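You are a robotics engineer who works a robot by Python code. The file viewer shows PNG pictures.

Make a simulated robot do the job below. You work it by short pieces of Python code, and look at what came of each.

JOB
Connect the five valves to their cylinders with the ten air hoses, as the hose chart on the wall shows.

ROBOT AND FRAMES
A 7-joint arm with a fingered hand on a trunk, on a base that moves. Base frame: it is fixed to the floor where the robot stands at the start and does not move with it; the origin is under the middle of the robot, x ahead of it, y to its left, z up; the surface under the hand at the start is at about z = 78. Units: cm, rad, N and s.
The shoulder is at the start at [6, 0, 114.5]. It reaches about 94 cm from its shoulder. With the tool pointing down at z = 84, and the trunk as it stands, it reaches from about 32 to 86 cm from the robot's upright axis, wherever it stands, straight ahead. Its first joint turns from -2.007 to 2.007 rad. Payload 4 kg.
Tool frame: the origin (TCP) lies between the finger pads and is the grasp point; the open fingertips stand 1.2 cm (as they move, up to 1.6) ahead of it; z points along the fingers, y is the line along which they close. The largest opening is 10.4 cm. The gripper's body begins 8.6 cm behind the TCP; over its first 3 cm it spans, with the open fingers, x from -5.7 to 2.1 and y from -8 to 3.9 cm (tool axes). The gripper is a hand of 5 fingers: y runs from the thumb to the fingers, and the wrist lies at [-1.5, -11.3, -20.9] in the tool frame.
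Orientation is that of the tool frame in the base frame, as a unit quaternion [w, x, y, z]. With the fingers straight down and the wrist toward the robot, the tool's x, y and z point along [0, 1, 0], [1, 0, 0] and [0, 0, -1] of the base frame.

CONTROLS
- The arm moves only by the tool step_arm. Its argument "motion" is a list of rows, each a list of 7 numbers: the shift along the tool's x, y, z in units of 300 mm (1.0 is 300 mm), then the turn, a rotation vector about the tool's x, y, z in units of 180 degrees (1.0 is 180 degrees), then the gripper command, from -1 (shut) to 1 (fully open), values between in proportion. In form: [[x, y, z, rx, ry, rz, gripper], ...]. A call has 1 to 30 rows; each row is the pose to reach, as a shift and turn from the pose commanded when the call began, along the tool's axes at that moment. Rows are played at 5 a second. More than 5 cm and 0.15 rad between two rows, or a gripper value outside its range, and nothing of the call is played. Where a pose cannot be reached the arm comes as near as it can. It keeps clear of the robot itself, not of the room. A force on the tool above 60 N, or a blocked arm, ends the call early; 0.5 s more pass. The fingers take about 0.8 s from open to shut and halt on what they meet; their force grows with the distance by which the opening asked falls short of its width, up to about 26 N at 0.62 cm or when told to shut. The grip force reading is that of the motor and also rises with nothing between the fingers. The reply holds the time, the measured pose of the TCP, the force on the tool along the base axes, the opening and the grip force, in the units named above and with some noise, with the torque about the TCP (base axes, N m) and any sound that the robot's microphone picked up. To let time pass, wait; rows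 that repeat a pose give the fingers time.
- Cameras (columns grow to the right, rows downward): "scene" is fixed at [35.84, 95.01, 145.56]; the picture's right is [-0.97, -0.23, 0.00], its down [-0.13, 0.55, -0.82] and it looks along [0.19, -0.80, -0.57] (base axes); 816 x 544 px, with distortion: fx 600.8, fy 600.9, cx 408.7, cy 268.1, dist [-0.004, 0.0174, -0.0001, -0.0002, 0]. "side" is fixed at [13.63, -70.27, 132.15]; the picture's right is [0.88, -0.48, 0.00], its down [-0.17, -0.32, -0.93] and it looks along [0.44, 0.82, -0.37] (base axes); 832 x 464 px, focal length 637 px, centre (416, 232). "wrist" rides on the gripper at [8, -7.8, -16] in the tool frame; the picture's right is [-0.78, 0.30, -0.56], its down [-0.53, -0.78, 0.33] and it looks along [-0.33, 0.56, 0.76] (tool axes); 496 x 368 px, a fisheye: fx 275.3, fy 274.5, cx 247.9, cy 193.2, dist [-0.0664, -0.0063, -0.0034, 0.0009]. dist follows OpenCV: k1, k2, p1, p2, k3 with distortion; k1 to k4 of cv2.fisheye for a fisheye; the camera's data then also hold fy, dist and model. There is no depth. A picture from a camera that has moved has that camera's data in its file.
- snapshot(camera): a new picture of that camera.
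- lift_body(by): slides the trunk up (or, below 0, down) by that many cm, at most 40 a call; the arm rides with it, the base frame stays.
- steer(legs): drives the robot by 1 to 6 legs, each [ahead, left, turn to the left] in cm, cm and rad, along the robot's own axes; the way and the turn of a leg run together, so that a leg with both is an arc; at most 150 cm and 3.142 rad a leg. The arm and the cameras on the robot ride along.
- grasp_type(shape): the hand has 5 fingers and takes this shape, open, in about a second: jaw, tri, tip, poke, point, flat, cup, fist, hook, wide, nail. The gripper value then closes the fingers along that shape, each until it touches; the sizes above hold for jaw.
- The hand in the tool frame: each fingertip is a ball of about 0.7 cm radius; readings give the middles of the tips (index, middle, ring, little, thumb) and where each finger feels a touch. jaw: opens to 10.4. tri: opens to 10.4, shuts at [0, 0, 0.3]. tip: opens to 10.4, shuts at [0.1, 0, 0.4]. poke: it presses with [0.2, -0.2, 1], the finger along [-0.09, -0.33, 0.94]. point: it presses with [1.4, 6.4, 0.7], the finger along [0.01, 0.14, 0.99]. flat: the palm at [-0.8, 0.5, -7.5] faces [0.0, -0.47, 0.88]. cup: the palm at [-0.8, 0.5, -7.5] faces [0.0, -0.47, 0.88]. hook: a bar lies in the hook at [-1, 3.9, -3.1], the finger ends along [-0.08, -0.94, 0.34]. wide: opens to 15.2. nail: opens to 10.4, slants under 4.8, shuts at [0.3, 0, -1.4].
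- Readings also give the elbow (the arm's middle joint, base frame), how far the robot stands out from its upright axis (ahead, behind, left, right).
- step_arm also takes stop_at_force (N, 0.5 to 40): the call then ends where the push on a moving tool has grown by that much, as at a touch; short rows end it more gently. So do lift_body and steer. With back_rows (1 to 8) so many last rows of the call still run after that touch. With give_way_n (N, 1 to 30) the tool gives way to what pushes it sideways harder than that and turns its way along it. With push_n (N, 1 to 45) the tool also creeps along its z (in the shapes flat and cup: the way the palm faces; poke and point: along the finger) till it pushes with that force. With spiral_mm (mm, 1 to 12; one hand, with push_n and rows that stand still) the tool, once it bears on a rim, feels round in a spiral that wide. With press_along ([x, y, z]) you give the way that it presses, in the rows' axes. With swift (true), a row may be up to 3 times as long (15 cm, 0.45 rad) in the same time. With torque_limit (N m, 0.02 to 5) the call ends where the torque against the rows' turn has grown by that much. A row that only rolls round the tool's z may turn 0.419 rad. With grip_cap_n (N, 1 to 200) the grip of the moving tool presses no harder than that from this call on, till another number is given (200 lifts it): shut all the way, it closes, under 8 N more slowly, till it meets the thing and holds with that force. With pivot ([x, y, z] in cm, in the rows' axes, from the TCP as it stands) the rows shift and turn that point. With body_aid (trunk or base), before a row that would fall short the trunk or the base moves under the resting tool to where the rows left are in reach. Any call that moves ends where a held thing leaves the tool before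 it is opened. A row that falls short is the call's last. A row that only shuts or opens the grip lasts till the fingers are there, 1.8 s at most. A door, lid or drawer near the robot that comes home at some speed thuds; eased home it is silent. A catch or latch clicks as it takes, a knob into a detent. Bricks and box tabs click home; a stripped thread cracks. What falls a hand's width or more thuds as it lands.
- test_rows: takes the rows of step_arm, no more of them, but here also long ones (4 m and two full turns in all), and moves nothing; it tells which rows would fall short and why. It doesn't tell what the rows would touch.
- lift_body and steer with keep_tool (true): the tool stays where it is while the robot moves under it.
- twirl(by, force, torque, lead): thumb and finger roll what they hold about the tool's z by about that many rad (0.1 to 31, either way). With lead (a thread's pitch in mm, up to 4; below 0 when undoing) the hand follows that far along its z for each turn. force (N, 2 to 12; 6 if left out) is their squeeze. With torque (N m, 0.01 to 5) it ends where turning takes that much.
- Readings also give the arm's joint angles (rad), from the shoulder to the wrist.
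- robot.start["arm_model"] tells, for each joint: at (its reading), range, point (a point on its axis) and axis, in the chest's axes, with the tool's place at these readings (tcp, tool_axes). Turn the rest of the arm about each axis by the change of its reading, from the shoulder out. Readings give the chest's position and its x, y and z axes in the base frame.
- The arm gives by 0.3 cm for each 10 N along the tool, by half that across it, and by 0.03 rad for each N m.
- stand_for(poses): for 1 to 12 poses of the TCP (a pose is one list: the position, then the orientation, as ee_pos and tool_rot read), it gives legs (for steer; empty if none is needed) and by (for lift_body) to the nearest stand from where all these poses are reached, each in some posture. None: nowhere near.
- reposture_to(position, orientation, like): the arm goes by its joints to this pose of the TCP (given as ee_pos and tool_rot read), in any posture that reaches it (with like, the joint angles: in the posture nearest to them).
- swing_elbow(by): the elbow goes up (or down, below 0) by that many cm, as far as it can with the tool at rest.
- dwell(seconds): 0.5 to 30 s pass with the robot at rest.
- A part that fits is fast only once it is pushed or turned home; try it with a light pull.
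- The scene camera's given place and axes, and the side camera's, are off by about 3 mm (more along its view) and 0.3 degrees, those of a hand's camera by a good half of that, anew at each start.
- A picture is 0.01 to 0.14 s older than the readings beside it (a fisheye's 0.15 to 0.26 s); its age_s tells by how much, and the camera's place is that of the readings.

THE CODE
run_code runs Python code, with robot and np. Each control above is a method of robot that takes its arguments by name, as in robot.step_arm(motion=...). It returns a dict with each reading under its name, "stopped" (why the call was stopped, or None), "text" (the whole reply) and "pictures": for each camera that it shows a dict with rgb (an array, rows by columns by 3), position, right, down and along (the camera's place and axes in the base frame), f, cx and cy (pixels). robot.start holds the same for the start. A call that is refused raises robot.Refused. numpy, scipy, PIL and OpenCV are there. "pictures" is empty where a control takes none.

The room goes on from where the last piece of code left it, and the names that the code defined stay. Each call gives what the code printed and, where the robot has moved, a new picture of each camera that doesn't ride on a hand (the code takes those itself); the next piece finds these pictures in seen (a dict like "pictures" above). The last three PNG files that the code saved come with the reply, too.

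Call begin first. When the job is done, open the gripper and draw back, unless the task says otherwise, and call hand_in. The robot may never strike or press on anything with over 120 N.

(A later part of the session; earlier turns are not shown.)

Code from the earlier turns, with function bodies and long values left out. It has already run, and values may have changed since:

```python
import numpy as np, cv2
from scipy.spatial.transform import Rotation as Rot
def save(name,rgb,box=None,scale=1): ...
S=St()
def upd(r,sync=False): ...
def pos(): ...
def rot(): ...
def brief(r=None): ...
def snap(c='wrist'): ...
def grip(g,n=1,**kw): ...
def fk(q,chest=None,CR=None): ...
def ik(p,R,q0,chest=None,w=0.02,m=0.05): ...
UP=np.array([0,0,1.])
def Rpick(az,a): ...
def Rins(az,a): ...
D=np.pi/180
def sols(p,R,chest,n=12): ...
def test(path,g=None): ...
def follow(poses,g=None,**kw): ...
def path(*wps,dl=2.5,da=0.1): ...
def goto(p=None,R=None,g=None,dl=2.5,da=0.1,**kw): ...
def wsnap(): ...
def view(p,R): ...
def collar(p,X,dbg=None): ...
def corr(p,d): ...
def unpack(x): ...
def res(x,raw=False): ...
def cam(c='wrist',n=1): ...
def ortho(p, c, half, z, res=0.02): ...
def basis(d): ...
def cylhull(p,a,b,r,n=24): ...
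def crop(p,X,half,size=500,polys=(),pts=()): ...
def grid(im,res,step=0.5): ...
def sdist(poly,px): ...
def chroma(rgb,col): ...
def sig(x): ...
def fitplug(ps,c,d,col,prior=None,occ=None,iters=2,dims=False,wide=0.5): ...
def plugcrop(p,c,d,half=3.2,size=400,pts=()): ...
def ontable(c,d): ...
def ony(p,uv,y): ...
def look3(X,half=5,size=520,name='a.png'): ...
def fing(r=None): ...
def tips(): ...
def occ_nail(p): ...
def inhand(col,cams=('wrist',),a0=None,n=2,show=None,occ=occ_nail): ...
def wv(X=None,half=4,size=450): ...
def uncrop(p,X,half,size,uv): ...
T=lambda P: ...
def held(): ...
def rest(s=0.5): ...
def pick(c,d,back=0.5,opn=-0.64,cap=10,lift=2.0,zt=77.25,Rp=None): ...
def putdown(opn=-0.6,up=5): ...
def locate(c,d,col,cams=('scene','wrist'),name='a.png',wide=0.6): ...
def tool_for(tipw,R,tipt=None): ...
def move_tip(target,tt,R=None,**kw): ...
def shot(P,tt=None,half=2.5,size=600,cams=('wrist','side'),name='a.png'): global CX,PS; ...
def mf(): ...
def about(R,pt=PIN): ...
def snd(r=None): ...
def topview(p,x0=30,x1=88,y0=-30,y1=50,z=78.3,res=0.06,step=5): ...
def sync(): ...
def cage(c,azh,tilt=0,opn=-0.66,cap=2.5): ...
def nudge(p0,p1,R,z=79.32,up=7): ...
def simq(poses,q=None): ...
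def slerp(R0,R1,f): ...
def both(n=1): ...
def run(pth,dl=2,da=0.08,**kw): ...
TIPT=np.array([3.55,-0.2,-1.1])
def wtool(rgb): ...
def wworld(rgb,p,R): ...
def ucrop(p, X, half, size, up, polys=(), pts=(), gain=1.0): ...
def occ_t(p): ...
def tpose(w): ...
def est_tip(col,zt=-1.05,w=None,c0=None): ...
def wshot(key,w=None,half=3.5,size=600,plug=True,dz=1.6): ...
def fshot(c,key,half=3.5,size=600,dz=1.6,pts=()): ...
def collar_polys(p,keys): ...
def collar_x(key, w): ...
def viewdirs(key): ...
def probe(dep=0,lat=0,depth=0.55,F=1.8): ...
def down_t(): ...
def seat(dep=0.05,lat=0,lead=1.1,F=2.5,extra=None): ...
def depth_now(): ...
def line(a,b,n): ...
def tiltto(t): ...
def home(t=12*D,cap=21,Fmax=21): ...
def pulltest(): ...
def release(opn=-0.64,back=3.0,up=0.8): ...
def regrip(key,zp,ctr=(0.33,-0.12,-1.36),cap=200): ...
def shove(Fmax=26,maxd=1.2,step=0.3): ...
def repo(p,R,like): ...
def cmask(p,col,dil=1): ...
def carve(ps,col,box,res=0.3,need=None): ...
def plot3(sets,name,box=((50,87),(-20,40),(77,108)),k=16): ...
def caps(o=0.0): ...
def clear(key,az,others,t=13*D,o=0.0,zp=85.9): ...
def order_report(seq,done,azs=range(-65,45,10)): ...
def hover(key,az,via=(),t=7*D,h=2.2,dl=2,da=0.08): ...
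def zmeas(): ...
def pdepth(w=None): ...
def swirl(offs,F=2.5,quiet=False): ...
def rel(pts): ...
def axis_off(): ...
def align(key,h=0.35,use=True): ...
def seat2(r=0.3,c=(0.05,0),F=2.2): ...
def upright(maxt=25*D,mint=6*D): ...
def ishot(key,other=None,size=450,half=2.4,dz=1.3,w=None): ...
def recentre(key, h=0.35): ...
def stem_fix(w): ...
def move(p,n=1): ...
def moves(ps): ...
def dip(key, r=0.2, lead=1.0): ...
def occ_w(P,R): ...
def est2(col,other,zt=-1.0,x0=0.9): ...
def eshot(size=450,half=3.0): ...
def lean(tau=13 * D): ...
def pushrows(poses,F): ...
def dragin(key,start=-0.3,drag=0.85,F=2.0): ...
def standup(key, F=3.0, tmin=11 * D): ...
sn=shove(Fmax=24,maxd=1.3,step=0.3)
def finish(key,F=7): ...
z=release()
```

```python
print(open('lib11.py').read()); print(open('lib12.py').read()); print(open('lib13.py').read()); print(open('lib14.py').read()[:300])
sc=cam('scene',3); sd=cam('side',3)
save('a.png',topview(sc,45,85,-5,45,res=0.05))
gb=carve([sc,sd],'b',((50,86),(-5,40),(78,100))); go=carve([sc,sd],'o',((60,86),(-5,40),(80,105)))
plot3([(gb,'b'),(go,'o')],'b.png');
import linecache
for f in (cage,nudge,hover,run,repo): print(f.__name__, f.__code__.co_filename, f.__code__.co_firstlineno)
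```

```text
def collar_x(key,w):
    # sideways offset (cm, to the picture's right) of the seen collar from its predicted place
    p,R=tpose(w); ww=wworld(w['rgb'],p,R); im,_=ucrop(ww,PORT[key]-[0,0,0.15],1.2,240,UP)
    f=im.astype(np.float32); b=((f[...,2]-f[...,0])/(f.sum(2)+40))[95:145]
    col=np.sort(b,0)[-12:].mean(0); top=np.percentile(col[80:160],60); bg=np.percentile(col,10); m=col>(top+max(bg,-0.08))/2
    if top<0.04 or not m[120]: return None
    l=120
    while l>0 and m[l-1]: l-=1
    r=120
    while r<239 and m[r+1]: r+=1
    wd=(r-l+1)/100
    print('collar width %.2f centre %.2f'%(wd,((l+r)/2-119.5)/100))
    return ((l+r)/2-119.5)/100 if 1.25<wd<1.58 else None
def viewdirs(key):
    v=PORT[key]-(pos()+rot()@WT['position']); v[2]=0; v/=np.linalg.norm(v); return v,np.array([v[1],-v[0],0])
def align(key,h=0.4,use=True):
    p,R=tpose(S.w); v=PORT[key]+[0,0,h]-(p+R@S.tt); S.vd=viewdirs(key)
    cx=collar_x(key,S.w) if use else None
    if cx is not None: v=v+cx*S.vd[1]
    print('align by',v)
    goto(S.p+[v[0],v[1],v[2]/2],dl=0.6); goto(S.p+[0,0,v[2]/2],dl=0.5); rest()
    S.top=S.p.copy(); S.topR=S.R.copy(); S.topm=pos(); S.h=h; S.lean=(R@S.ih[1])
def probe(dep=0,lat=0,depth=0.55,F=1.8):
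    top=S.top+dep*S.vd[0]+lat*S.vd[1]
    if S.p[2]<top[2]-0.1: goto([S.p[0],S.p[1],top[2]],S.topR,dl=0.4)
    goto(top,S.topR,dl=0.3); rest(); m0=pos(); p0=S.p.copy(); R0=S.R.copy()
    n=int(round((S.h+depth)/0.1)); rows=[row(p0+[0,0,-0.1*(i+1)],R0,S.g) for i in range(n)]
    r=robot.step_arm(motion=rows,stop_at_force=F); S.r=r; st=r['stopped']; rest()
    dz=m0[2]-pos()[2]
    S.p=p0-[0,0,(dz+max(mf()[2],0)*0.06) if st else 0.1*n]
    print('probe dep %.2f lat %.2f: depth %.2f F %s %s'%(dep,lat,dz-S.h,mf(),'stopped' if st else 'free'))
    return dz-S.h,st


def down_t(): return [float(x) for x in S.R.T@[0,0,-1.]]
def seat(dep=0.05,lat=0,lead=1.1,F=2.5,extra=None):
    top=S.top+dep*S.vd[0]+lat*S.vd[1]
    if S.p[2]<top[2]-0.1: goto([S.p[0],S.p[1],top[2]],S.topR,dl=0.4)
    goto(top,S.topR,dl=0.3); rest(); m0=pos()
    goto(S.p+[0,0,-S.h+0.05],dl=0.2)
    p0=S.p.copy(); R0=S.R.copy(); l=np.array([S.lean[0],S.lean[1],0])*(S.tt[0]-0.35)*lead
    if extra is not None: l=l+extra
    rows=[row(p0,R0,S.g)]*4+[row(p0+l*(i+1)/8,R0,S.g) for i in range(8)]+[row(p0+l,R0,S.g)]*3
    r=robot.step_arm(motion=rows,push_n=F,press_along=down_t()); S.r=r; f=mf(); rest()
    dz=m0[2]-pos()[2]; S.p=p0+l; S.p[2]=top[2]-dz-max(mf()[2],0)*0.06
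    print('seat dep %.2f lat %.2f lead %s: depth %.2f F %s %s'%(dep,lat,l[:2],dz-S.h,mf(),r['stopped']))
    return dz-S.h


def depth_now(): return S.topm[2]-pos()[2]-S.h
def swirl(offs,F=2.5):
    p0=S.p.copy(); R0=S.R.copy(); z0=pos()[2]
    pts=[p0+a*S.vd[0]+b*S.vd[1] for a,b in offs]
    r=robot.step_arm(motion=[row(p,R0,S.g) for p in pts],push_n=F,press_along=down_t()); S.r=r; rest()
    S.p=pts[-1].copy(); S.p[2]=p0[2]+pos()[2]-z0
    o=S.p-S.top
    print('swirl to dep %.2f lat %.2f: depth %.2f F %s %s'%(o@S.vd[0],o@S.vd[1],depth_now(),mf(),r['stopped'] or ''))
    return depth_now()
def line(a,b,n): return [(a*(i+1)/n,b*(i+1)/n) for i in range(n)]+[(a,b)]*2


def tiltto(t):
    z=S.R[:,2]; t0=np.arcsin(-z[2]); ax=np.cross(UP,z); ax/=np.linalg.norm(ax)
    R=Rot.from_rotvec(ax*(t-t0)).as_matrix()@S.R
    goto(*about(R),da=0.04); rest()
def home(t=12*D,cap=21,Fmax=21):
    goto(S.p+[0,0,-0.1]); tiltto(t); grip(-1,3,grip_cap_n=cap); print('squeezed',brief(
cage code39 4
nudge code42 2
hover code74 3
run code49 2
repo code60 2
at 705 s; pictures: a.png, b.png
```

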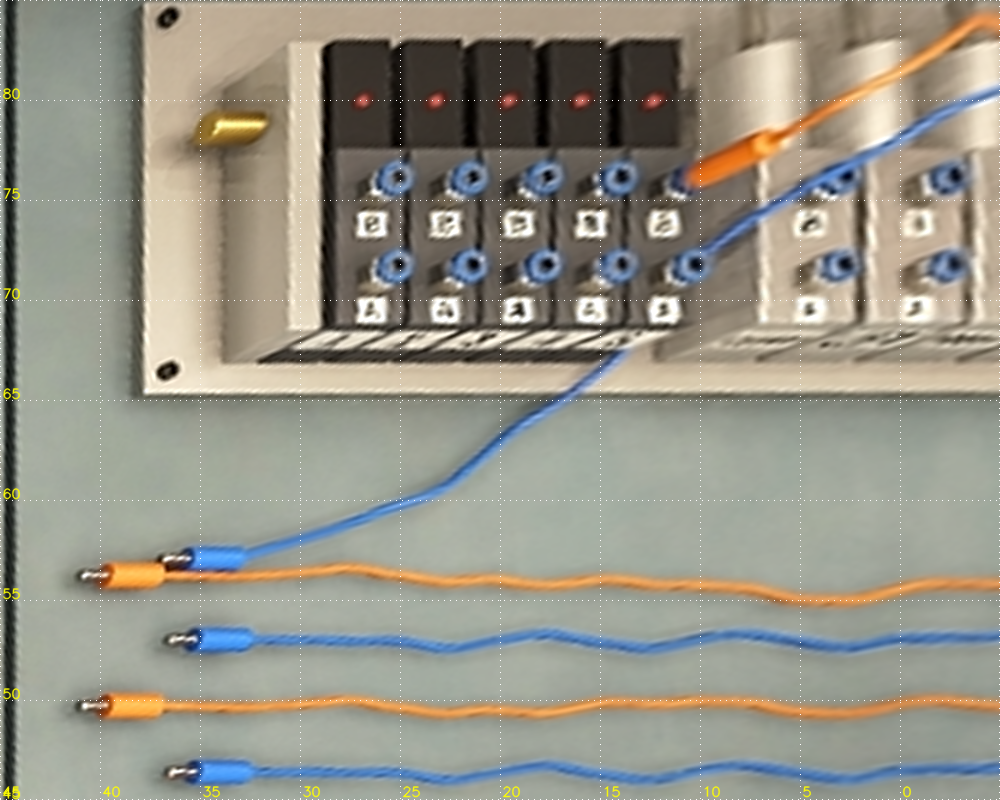

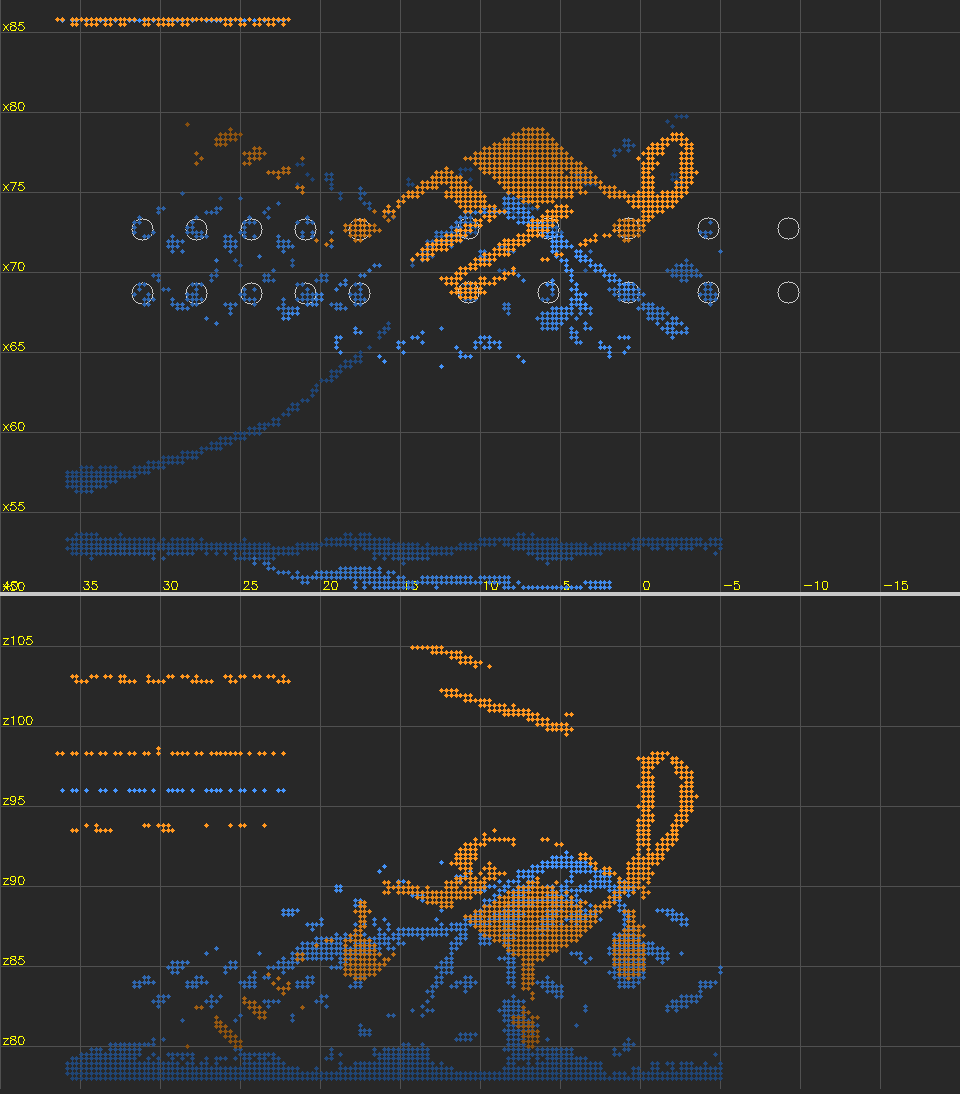

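```python
done=['5B','NB','NA']
order_report(['4B','5A','3B','4A','2B','3A','1B','2A','1A'],done,range(-75,35,10))
print()
order_report(['5A','4B','4A','3B','3A','2B','2A','1B','1A'],done,range(-75,35,10))
print()
order_report(['4B','3B','2B','1B','5A','4A','3A','2A','1A'],done,range(-75,35,10))
print()
order_report(['WB','SB','WA','SA','LB','CB','LA','CA'],done+['5A'],range(-75,55,10))
print()
order_report(['WB','SB','SA','WA','LB','CB','CA','LA'],done+['5A'],range(-75,55,10))
import dis
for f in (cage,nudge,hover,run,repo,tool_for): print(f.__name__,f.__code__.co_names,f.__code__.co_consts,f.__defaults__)
```

```text
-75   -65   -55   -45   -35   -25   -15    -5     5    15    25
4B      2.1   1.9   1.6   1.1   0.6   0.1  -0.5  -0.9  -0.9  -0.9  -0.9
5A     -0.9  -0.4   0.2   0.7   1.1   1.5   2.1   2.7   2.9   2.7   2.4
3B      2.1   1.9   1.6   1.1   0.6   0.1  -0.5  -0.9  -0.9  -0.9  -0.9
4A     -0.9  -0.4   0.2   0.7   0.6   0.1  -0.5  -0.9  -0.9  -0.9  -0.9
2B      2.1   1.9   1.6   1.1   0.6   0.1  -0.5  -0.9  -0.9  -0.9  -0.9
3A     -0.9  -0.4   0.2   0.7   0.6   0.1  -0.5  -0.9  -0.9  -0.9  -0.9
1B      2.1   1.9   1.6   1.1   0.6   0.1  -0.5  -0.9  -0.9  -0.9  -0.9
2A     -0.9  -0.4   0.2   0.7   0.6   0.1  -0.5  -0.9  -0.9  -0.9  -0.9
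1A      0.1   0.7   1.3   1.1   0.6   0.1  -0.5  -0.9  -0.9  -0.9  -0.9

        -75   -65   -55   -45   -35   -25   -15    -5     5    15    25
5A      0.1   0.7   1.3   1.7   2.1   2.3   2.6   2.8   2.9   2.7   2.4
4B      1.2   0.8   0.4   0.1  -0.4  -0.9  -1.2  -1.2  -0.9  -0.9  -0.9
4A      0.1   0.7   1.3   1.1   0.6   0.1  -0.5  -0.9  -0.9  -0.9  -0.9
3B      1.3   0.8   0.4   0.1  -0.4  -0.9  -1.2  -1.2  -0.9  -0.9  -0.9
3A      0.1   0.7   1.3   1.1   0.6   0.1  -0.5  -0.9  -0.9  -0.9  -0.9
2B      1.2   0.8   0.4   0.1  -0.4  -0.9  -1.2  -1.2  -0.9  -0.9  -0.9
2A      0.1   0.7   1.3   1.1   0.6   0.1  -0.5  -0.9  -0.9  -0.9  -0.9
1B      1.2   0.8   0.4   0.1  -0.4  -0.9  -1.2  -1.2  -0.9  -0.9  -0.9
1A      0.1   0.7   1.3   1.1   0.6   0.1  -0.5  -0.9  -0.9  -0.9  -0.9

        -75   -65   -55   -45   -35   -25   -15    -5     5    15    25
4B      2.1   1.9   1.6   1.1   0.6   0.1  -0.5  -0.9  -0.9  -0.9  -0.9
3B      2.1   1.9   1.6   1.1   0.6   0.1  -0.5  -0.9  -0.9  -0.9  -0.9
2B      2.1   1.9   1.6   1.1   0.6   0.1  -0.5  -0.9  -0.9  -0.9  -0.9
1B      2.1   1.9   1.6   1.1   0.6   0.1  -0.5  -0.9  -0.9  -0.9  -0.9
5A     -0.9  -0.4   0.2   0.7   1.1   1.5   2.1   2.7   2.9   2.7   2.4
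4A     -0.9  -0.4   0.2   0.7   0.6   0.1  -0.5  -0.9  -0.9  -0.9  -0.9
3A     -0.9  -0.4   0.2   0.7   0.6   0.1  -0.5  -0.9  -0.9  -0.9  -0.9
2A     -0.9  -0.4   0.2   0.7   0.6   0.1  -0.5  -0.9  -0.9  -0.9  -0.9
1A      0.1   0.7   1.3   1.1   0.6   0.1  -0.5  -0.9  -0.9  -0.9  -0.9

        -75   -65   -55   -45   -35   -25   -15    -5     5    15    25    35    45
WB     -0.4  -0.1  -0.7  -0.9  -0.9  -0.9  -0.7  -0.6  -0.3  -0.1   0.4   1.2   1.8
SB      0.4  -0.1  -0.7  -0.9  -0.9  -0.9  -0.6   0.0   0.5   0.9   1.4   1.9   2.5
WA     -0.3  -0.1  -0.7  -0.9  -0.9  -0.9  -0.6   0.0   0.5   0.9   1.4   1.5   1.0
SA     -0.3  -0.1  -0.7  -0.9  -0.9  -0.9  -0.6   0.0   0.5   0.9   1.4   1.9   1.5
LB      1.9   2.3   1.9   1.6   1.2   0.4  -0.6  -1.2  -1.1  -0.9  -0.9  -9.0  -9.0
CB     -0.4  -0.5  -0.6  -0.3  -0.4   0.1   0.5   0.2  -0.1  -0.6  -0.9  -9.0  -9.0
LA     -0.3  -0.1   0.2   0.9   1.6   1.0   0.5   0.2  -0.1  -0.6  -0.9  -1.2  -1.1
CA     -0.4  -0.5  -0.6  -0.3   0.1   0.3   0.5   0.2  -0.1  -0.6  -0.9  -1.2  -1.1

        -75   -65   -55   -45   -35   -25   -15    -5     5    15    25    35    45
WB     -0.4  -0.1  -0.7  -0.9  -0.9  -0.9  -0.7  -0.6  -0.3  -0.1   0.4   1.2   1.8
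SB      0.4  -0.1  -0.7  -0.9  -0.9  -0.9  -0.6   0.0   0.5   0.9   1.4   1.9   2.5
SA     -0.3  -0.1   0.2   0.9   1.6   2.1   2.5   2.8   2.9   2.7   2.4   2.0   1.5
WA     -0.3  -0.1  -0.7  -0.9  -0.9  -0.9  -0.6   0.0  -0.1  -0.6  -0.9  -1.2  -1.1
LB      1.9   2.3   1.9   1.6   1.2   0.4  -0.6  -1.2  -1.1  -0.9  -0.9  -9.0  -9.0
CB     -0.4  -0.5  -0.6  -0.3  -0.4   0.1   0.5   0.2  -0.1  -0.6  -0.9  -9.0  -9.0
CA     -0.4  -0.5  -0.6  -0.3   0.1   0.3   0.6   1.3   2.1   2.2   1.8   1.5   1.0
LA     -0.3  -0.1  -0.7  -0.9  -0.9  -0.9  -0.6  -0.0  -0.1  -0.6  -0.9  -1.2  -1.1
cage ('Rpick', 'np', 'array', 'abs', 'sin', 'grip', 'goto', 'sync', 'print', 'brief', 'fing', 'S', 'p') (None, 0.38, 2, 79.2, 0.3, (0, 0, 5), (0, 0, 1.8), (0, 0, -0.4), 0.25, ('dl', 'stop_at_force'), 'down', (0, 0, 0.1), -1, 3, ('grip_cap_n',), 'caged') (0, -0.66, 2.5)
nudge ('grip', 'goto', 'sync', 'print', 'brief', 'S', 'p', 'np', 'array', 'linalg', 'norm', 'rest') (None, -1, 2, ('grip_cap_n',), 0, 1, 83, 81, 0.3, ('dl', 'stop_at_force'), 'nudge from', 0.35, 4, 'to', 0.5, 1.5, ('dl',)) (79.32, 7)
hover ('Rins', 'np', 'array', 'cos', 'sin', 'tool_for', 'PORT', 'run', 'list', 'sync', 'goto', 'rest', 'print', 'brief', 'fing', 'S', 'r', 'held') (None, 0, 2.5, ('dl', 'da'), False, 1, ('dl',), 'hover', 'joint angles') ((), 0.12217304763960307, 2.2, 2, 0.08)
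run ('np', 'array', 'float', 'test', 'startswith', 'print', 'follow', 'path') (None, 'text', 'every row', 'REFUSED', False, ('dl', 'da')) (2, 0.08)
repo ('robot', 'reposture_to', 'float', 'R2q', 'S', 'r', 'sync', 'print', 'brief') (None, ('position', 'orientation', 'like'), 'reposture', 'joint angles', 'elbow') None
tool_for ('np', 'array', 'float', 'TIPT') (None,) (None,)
at 705 s; pictures: none, as the robot has not moved
```

```python
R0=Rpick(20*D,0)
print(test([(np.array([57.9,26,90.]),R0),(np.array([57.9,26,79.3]),R0)])['text'][:200])
upd(robot.grasp_type(shape='tip')); S.g=1
grip(-1,3,grip_cap_n=5)
run([(np.array([56,22,98.]),R0),(np.array([57.9,26,86.]),R0)]); rest(); print(brief(),fing(),S.r['fingertips'])
w=cam(); sc=cam('scene',2)
save('a.png',np.hstack([crop(w,[58,27,78.3],9,500,pts=[[57.9,26,78.2]]),crop(sc,[58,27,80],9,500,pts=[[57.9,26,78.2]])]))
```

```text
every row is in reach
fingertips at the last pose, as now bent (base frame): [[58.9, 24.5, 80.6], [57.1, 26.1, 84.0], [55.5, 25.9, 84.8], [54.3, 25.6, 85.5], [57.8, 27.8, 80.8]]
t716.2 p[58.27, 26.15, 85.99] F[0.1, 0.2, 0.5] M[0.03, 0.02, 0.04] w0.00 gf4.6  tips [0.15, 0.38, 0.29] [-0.05, -0.6, 0.36] touch None [[0.15, 0.38, 0.29], [-0.91, -0.3, -5.72], [-2.47, -0.48, -6.42], [-3.73, -0.63, -6.87], [-0.05, -0.6, 0.36]]
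at 716 s; pictures: scene, side, a.png
```

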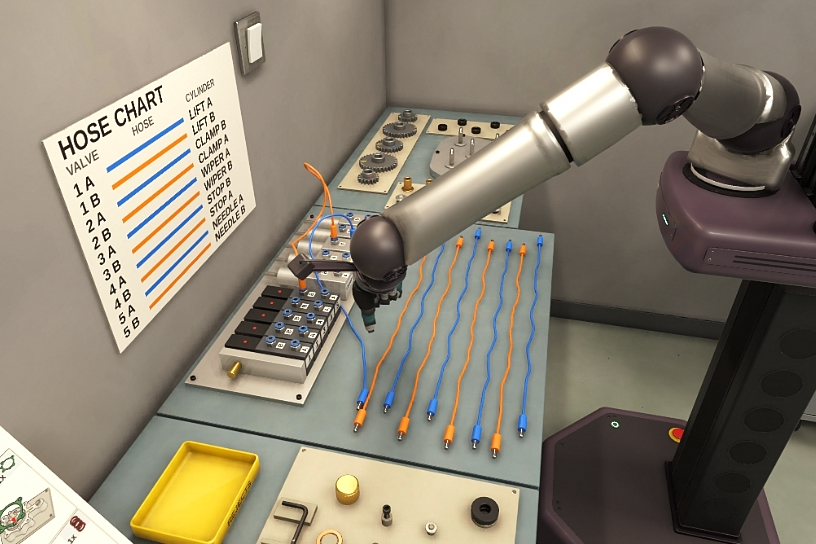

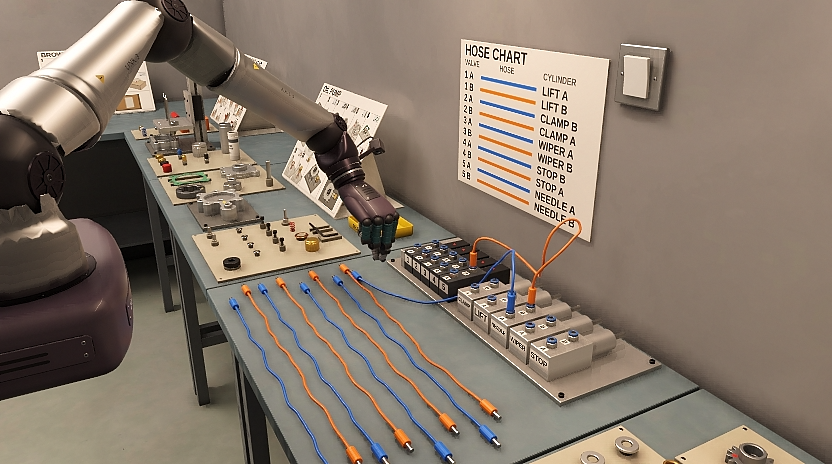

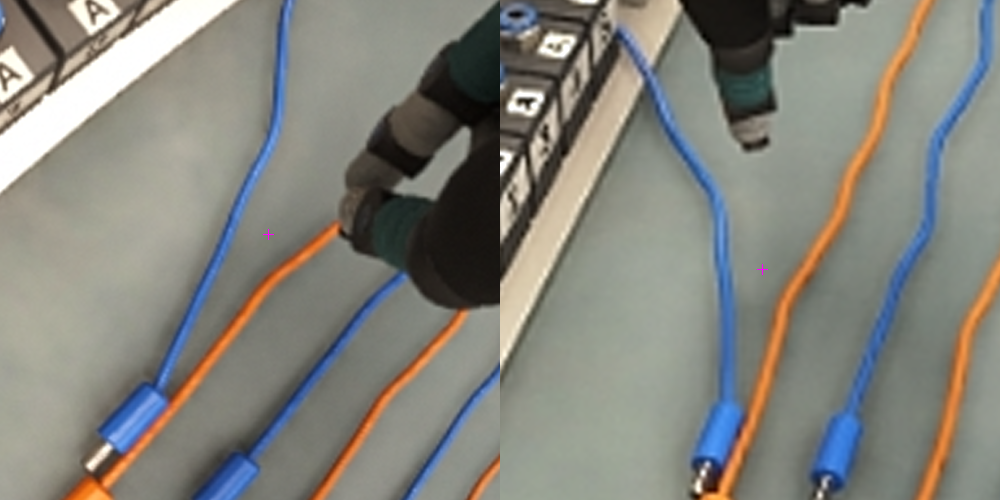

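```python
nudge([57.9,26.3],[60.9,29.8],R0)
sc=cam('scene',3); save('a.png',topview(sc,45,72,10,45,res=0.04))
```

```text
nudge from t722.2 p[57.94, 26.55, 79.32] F[-0.3, 0.3, 1.3] M[0.02, 0.02, -0.01] w0.00 gf2.2 
to t725.5 p[60.88, 29.74, 79.14] F[0.1, -0.1, 2.4] M[0.0, 0.0, 0.0] w0.00 gf2.4
at 729 s; pictures: scene, side, a.png
```

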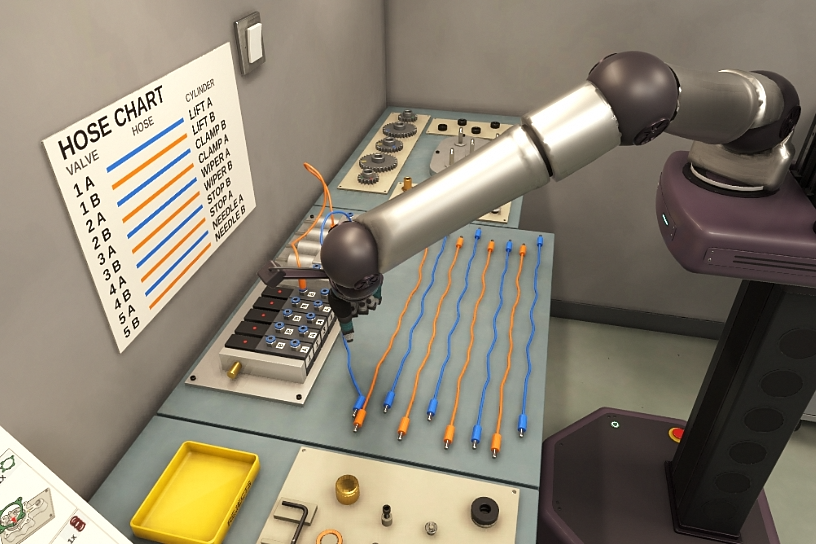

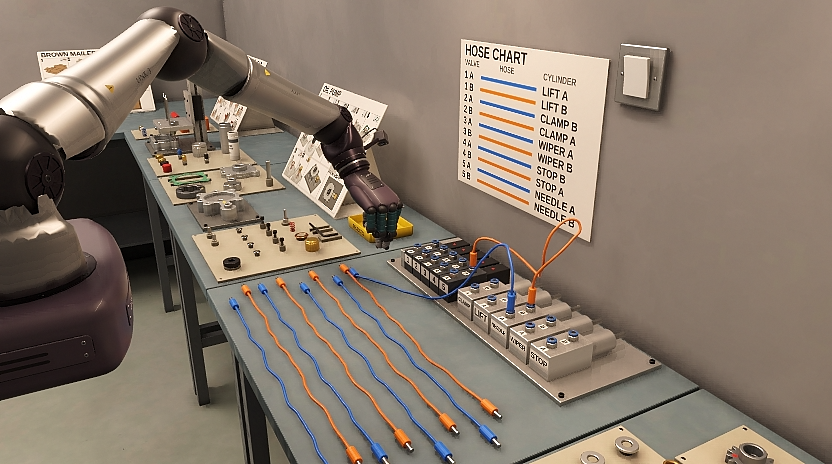

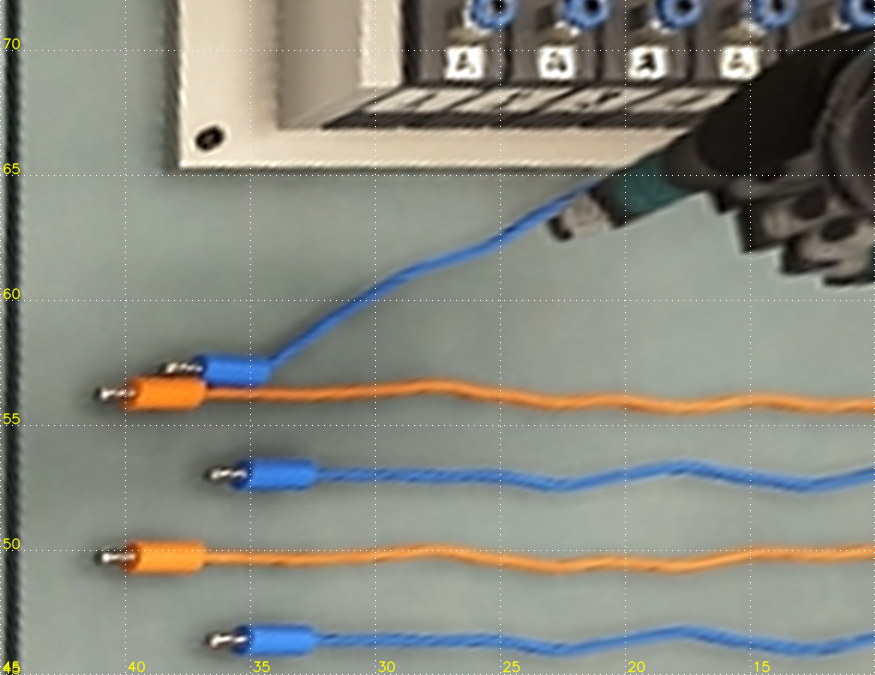

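```python
R1=Rpick(90*D,0)
run([(np.array([55.1,35.4,88.]),R1)])
nudge([55.1,35.4],[59.3,35.3],R1,z=79.8)
goto([54,26,96.]); rest()
sc=cam('scene',3); save('a.png',topview(sc,45,72,10,45,res=0.04))
```

```text
nudge from t739.7 p[55.07, 35.61, 79.84] F[-1.1, -0.8, -0.4] M[0.0, 0.05, -0.02] w0.00 gf1.8 
to t743.1 p[59.31, 35.54, 79.66] F[-0.1, 0.3, 0.1] M[0.0, -0.04, 0.02] w0.00 gf1.5
at 749 s; pictures: scene, side, a.png
```

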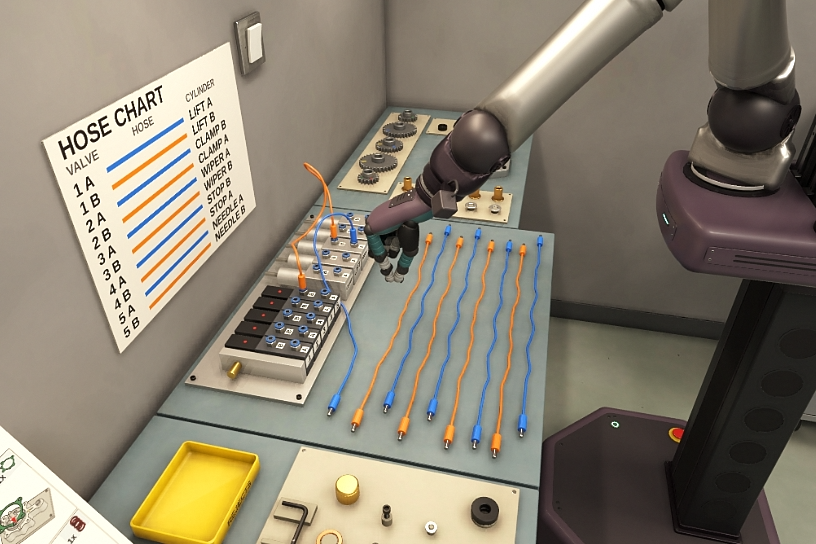

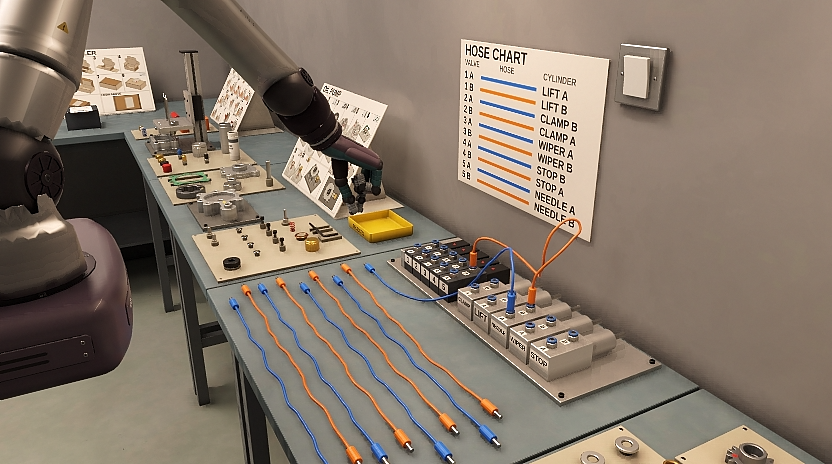

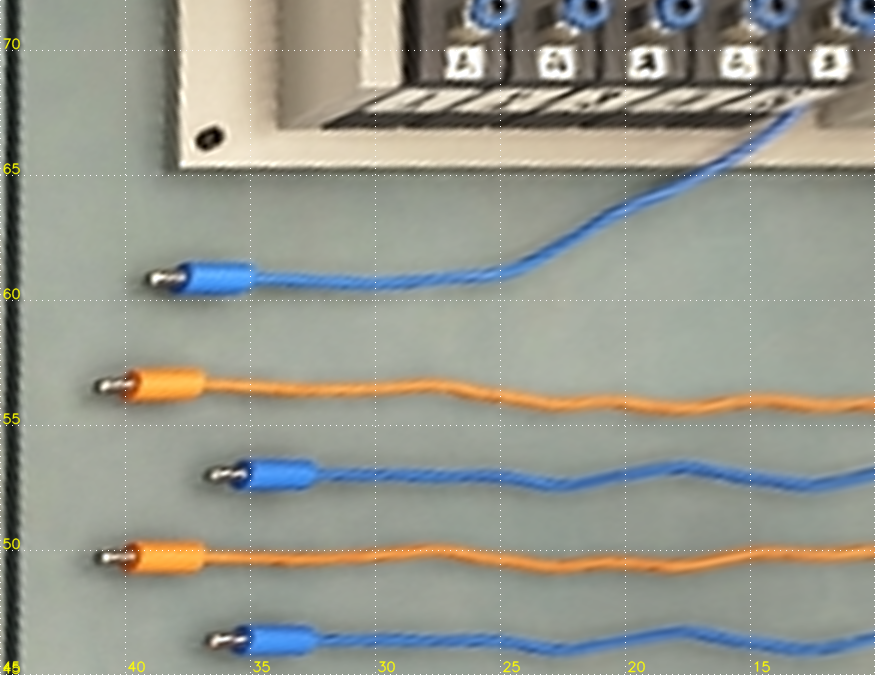

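```python
upd(robot.grasp_type(shape='nail')); S.g=1; grip(-0.66,3)
run([(np.array([60.6,35.5,86.]),R1)]); rest()
c,d=locate(np.array([60.8,36.4,78.5]),np.array([0,1.,0]),'b')
ok=pick(c,d,back=0.55,opn=-0.66); print(ok)
save('b.png',crop(cam(n=2),pos()+rot()@np.array([1.5,0,-1.2]),4,500))
```

```text
plug [60.624 36.645 78.527] [ 0.006  1.    -0.015] az 90 q 0.14
!! follow ended: ep 0.38 er 0.006 t762.1 p[60.58, 35.66, 77.25] F[-0.6, 0.6, 1.9] M[0.01, -0.01, -0.01] w1.76 gf0.1 STOP stopped in row 8: the force on the tool changed by as much as was asked; the commanded pose now lies on the row's line, as far along as the tool got
down t762.1 p[60.58, 35.66, 77.25] F[-0.6, 0.6, 1.9] M[0.01, -0.01, -0.01] w1.76 gf0.1 STOP stopped in row 8: the force on the tool changed by as much as was asked; the commanded pose now lies on the row's line, as far along as the tool got tips [0.33, 1.58, -1.42] [0.17, -1.7, -1.48] touch [[0.59, 1.22, -0.68], None, None, None, None]
shut t763.8 p[60.57, 35.64, 77.27] F[0.9, 0.1, 1.8] M[-0.01, 0.0, -0.01] w0.66 gf5.3  tips [0.34, 0.84, -1.43] [0.19, -1.32, -1.47] touch [[0.35, 0.49, -1.31], None, None, None, [0.25, -0.73, -1.27]]
up t765.9 p[60.41, 35.62, 79.22] F[0.2, -0.6, 0.4] M[-0.02, 0.03, -0.01] w0.60 gf9.5  tips [0.34, 0.84, -1.43] [0.13, -1.12, -1.59] touch [[0.23, 0.43, -1.3], None, None, None, [0.26, -0.7, -1.34]]
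True
at 766 s; pictures: scene, side, a.png, b.png
```

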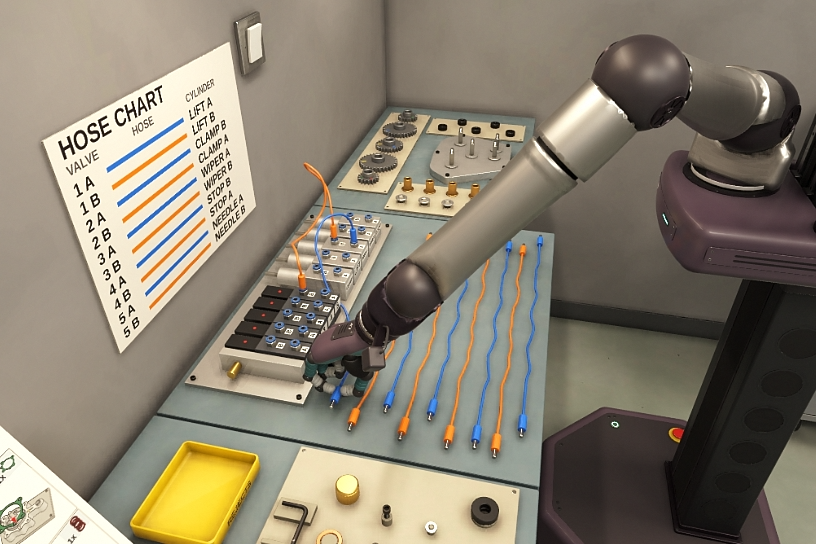

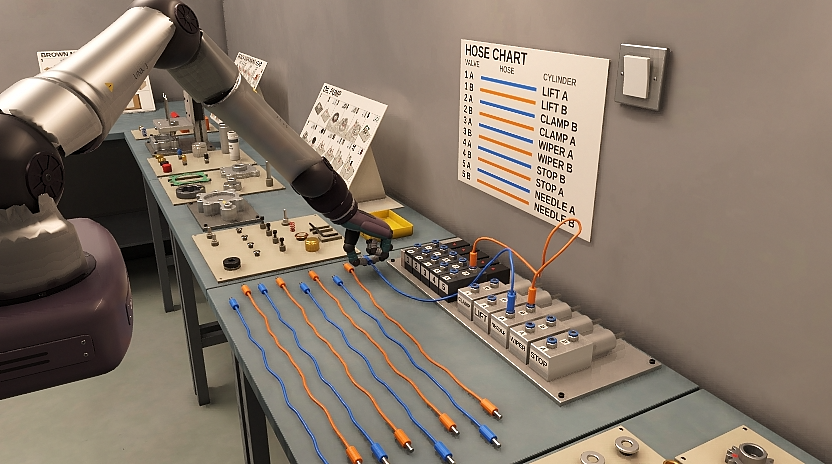

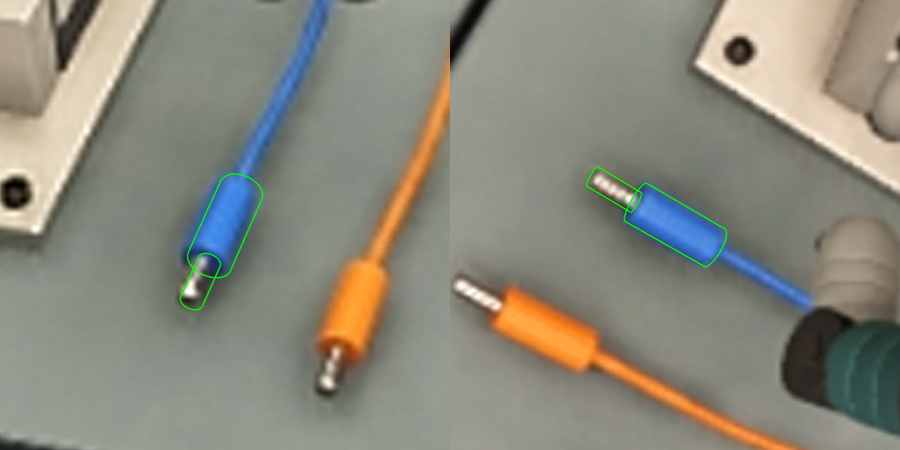

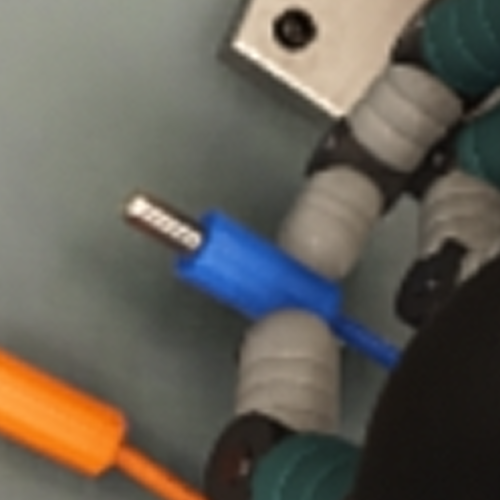

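```python
ok=run([(np.array([60.5,33,88.]),R1),(np.array([61,30,98.]),Rins(80*D,55*D)),(np.array([63,26,106.]),Rins(45*D,25*D)),(np.array([67,23,110.]),Rins(0*D,15*D))])
rest(); print(ok,brief(),fing(),S.r['joint angles'])
```

```text
True t781.0 p[66.78, 22.97, 109.9] F[0.2, -0.7, -0.1] M[0.02, 0.03, 0.0] w0.58 gf9.9  tips [0.49, 0.84, -1.31] [0.43, -1.31, -1.36] touch [[0.26, 0.36, -1.2], None, None, None, [0.38, -0.7, -1.27]] [-0.532, 0.63, -0.328, 1.84, -0.597, -0.824, -0.86]
at 781 s; pictures: scene, side
```

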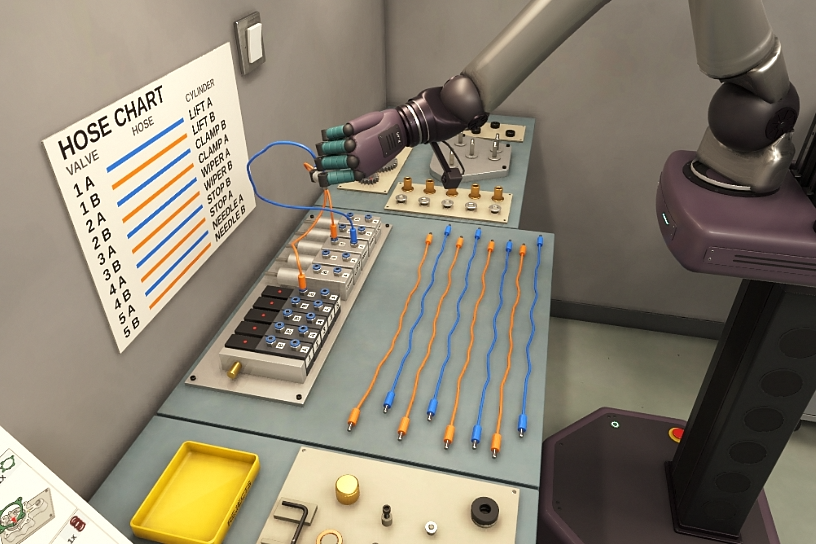

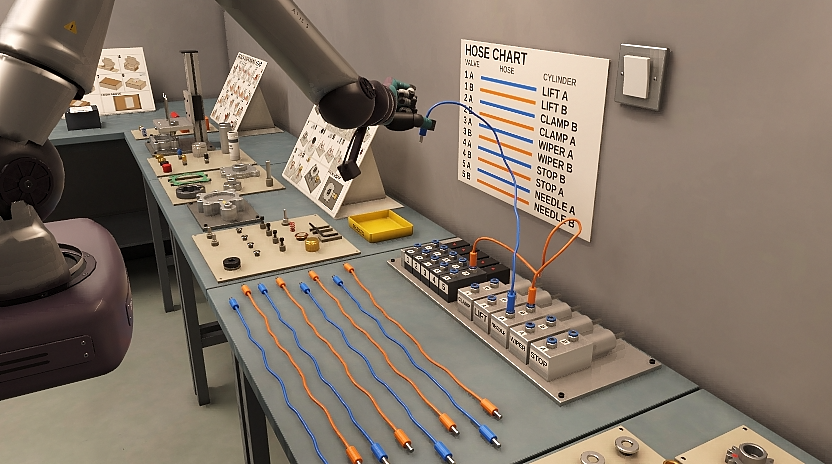

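```python
print(TIPT)
ok=hover('5A',-32*D,via=[(np.array([71,20,100.]),Rins(-25*D,17*D))],t=17*D,h=2.2)
est2('b','side',[-1.0,-0.3],0.9); save('a.png',eshot(450))
```

```text
[ 3.55 -0.2  -1.1 ]
hover t786.4 p[70.86, 16.47, 89.26] F[-0.5, -1.4, -0.1] M[0.01, 0.01, -0.03] w0.51 gf9.5  tips [0.49, 0.84, -1.31] [0.25, -1.17, -1.5] touch [[0.28, 0.43, -1.18], None, None, None, [0.41, -0.71, -1.3]] [-0.702, 1.21, -0.414, 1.602, 0.407, -0.853, -1.161]
est2 tip_t [ 3.55   0.13  -0.356] d_t [0.975 0.099 0.198] a 11 q 0.14
stem fix 0.04 (score 144) tip_t [ 3.549  0.086 -0.333]
at 786 s; pictures: scene, side, a.png
```

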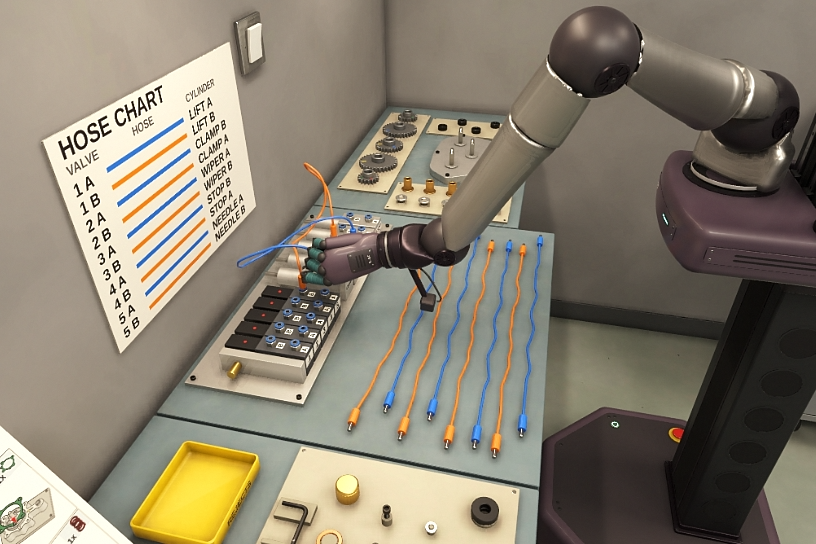

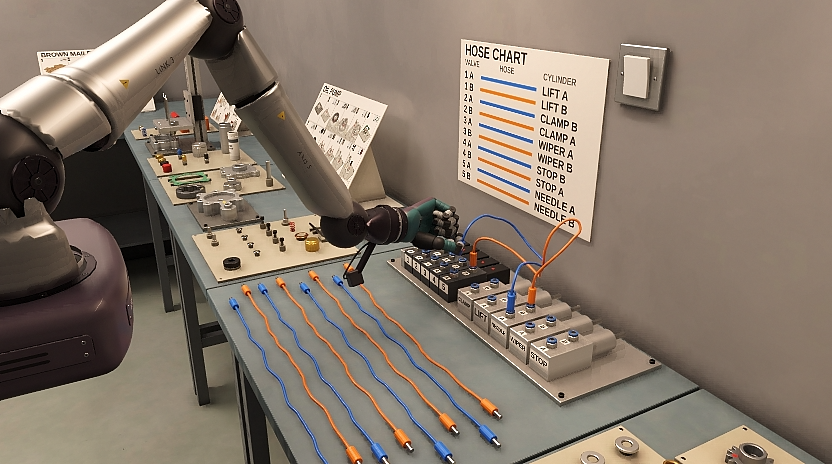

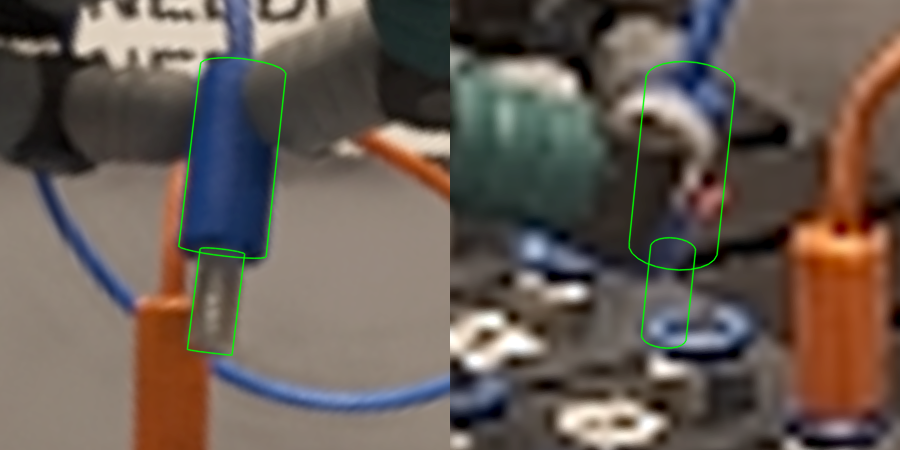

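```python
def yaw(daz):
    goto(*about(Rot.from_rotvec(UP*daz).as_matrix()@S.R,S.tt),da=0.07); rest()
yaw(-20*D); est2('b','side',[-1.0,-0.3],0.9); a=eshot(400); lean(13*D); est2('b','side',[S.tt[2]],S.ih[0][0]); save('a.png',np.vstack([a,eshot(400)])); print(brief(),S.r['joint angles'])
```

```text
est2 tip_t [ 3.702 -0.194 -0.962] d_t [0.999 0.013 0.035] a 2 q 0.16
stem fix 0.04 (score 144) tip_t [ 3.702 -0.238 -0.939]
t 15.5 lean [-0.136  0.174 -0.975] camera low at home 80.4
est2 tip_t [ 3.73  -0.221 -0.997] d_t [0.999 0.01  0.031] a 2 q 0.15
stem fix 0.04 (score 144) tip_t [ 3.729 -0.265 -0.974]
t789.8 p[70.32, 16.09, 89.48] F[-0.1, -0.1, -0.3] M[-0.01, -0.01, 0.0] w0.51 gf10.8  [-0.833, 1.283, -0.457, 1.431, 1.134, -0.759, -1.595]
at 790 s; pictures: scene, side, a.png
```

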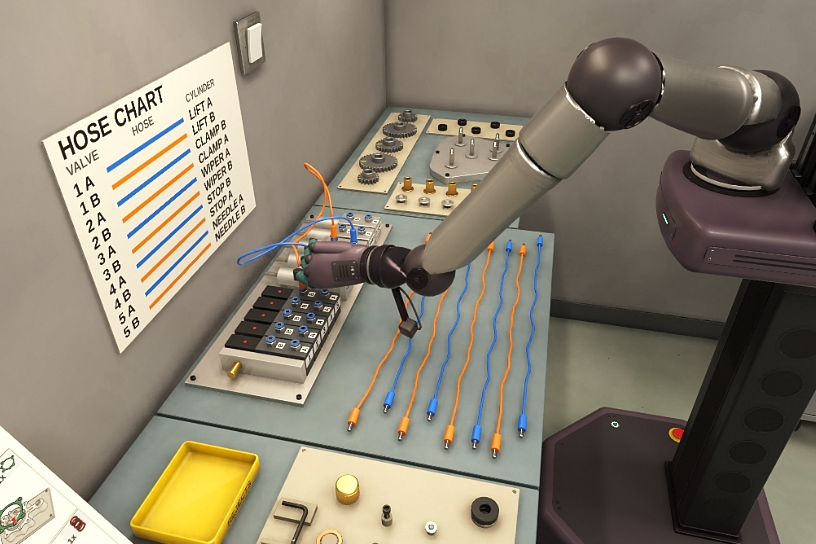

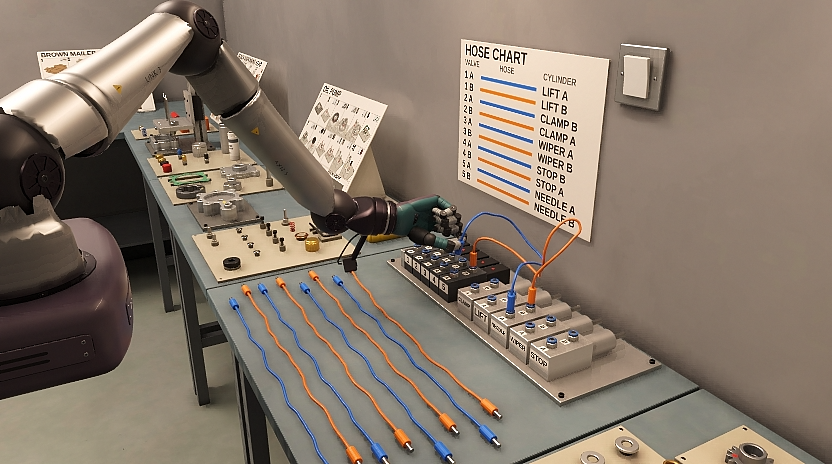

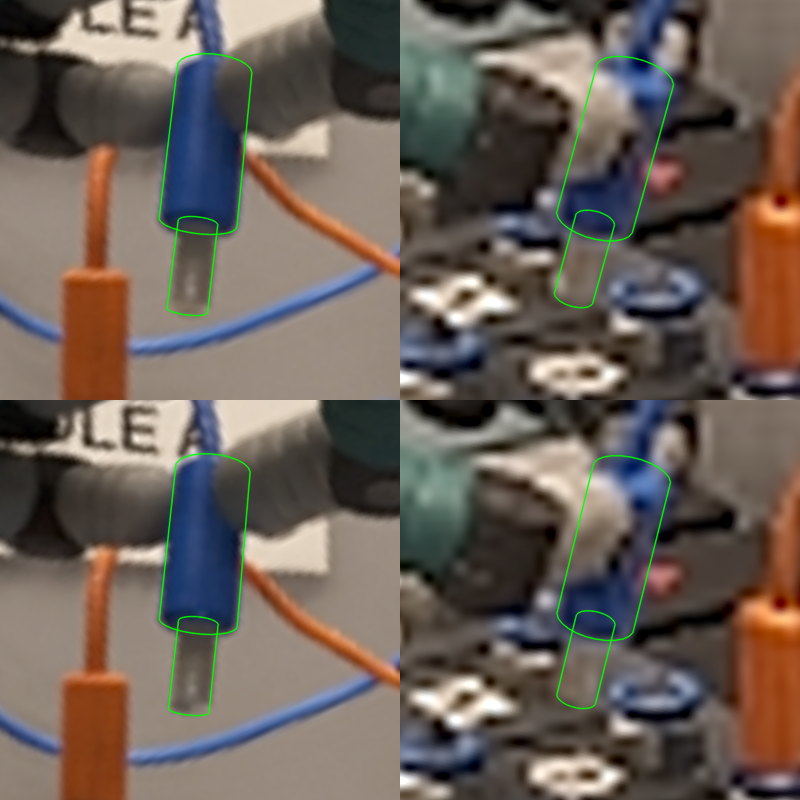

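```python
dragin('5A'); dp=standup('5A'); save('a.png',np.vstack([np.hstack([S.pre,S.mid]),ishot('5A','side',size=400)])); print(brief(),fing())
```

```text
dragged: depth 0.27 [-0.44, 0.39, 0.61]
stood up by [-0.845  0.916] depth 0.42 [0.46, 0.06, 1.98]
t801.4 p[69.61, 16.77, 87.2] F[-0.4, -0.2, 1.1] M[0.02, -0.02, -0.03] w0.50 gf10.3  tips [0.49, 0.84, -1.31] [0.43, -1.14, -1.54] touch [[0.53, 0.33, -1.17], None, None, None, [0.36, -0.71, -1.3]]
at 801 s; pictures: scene, side, a.png
```

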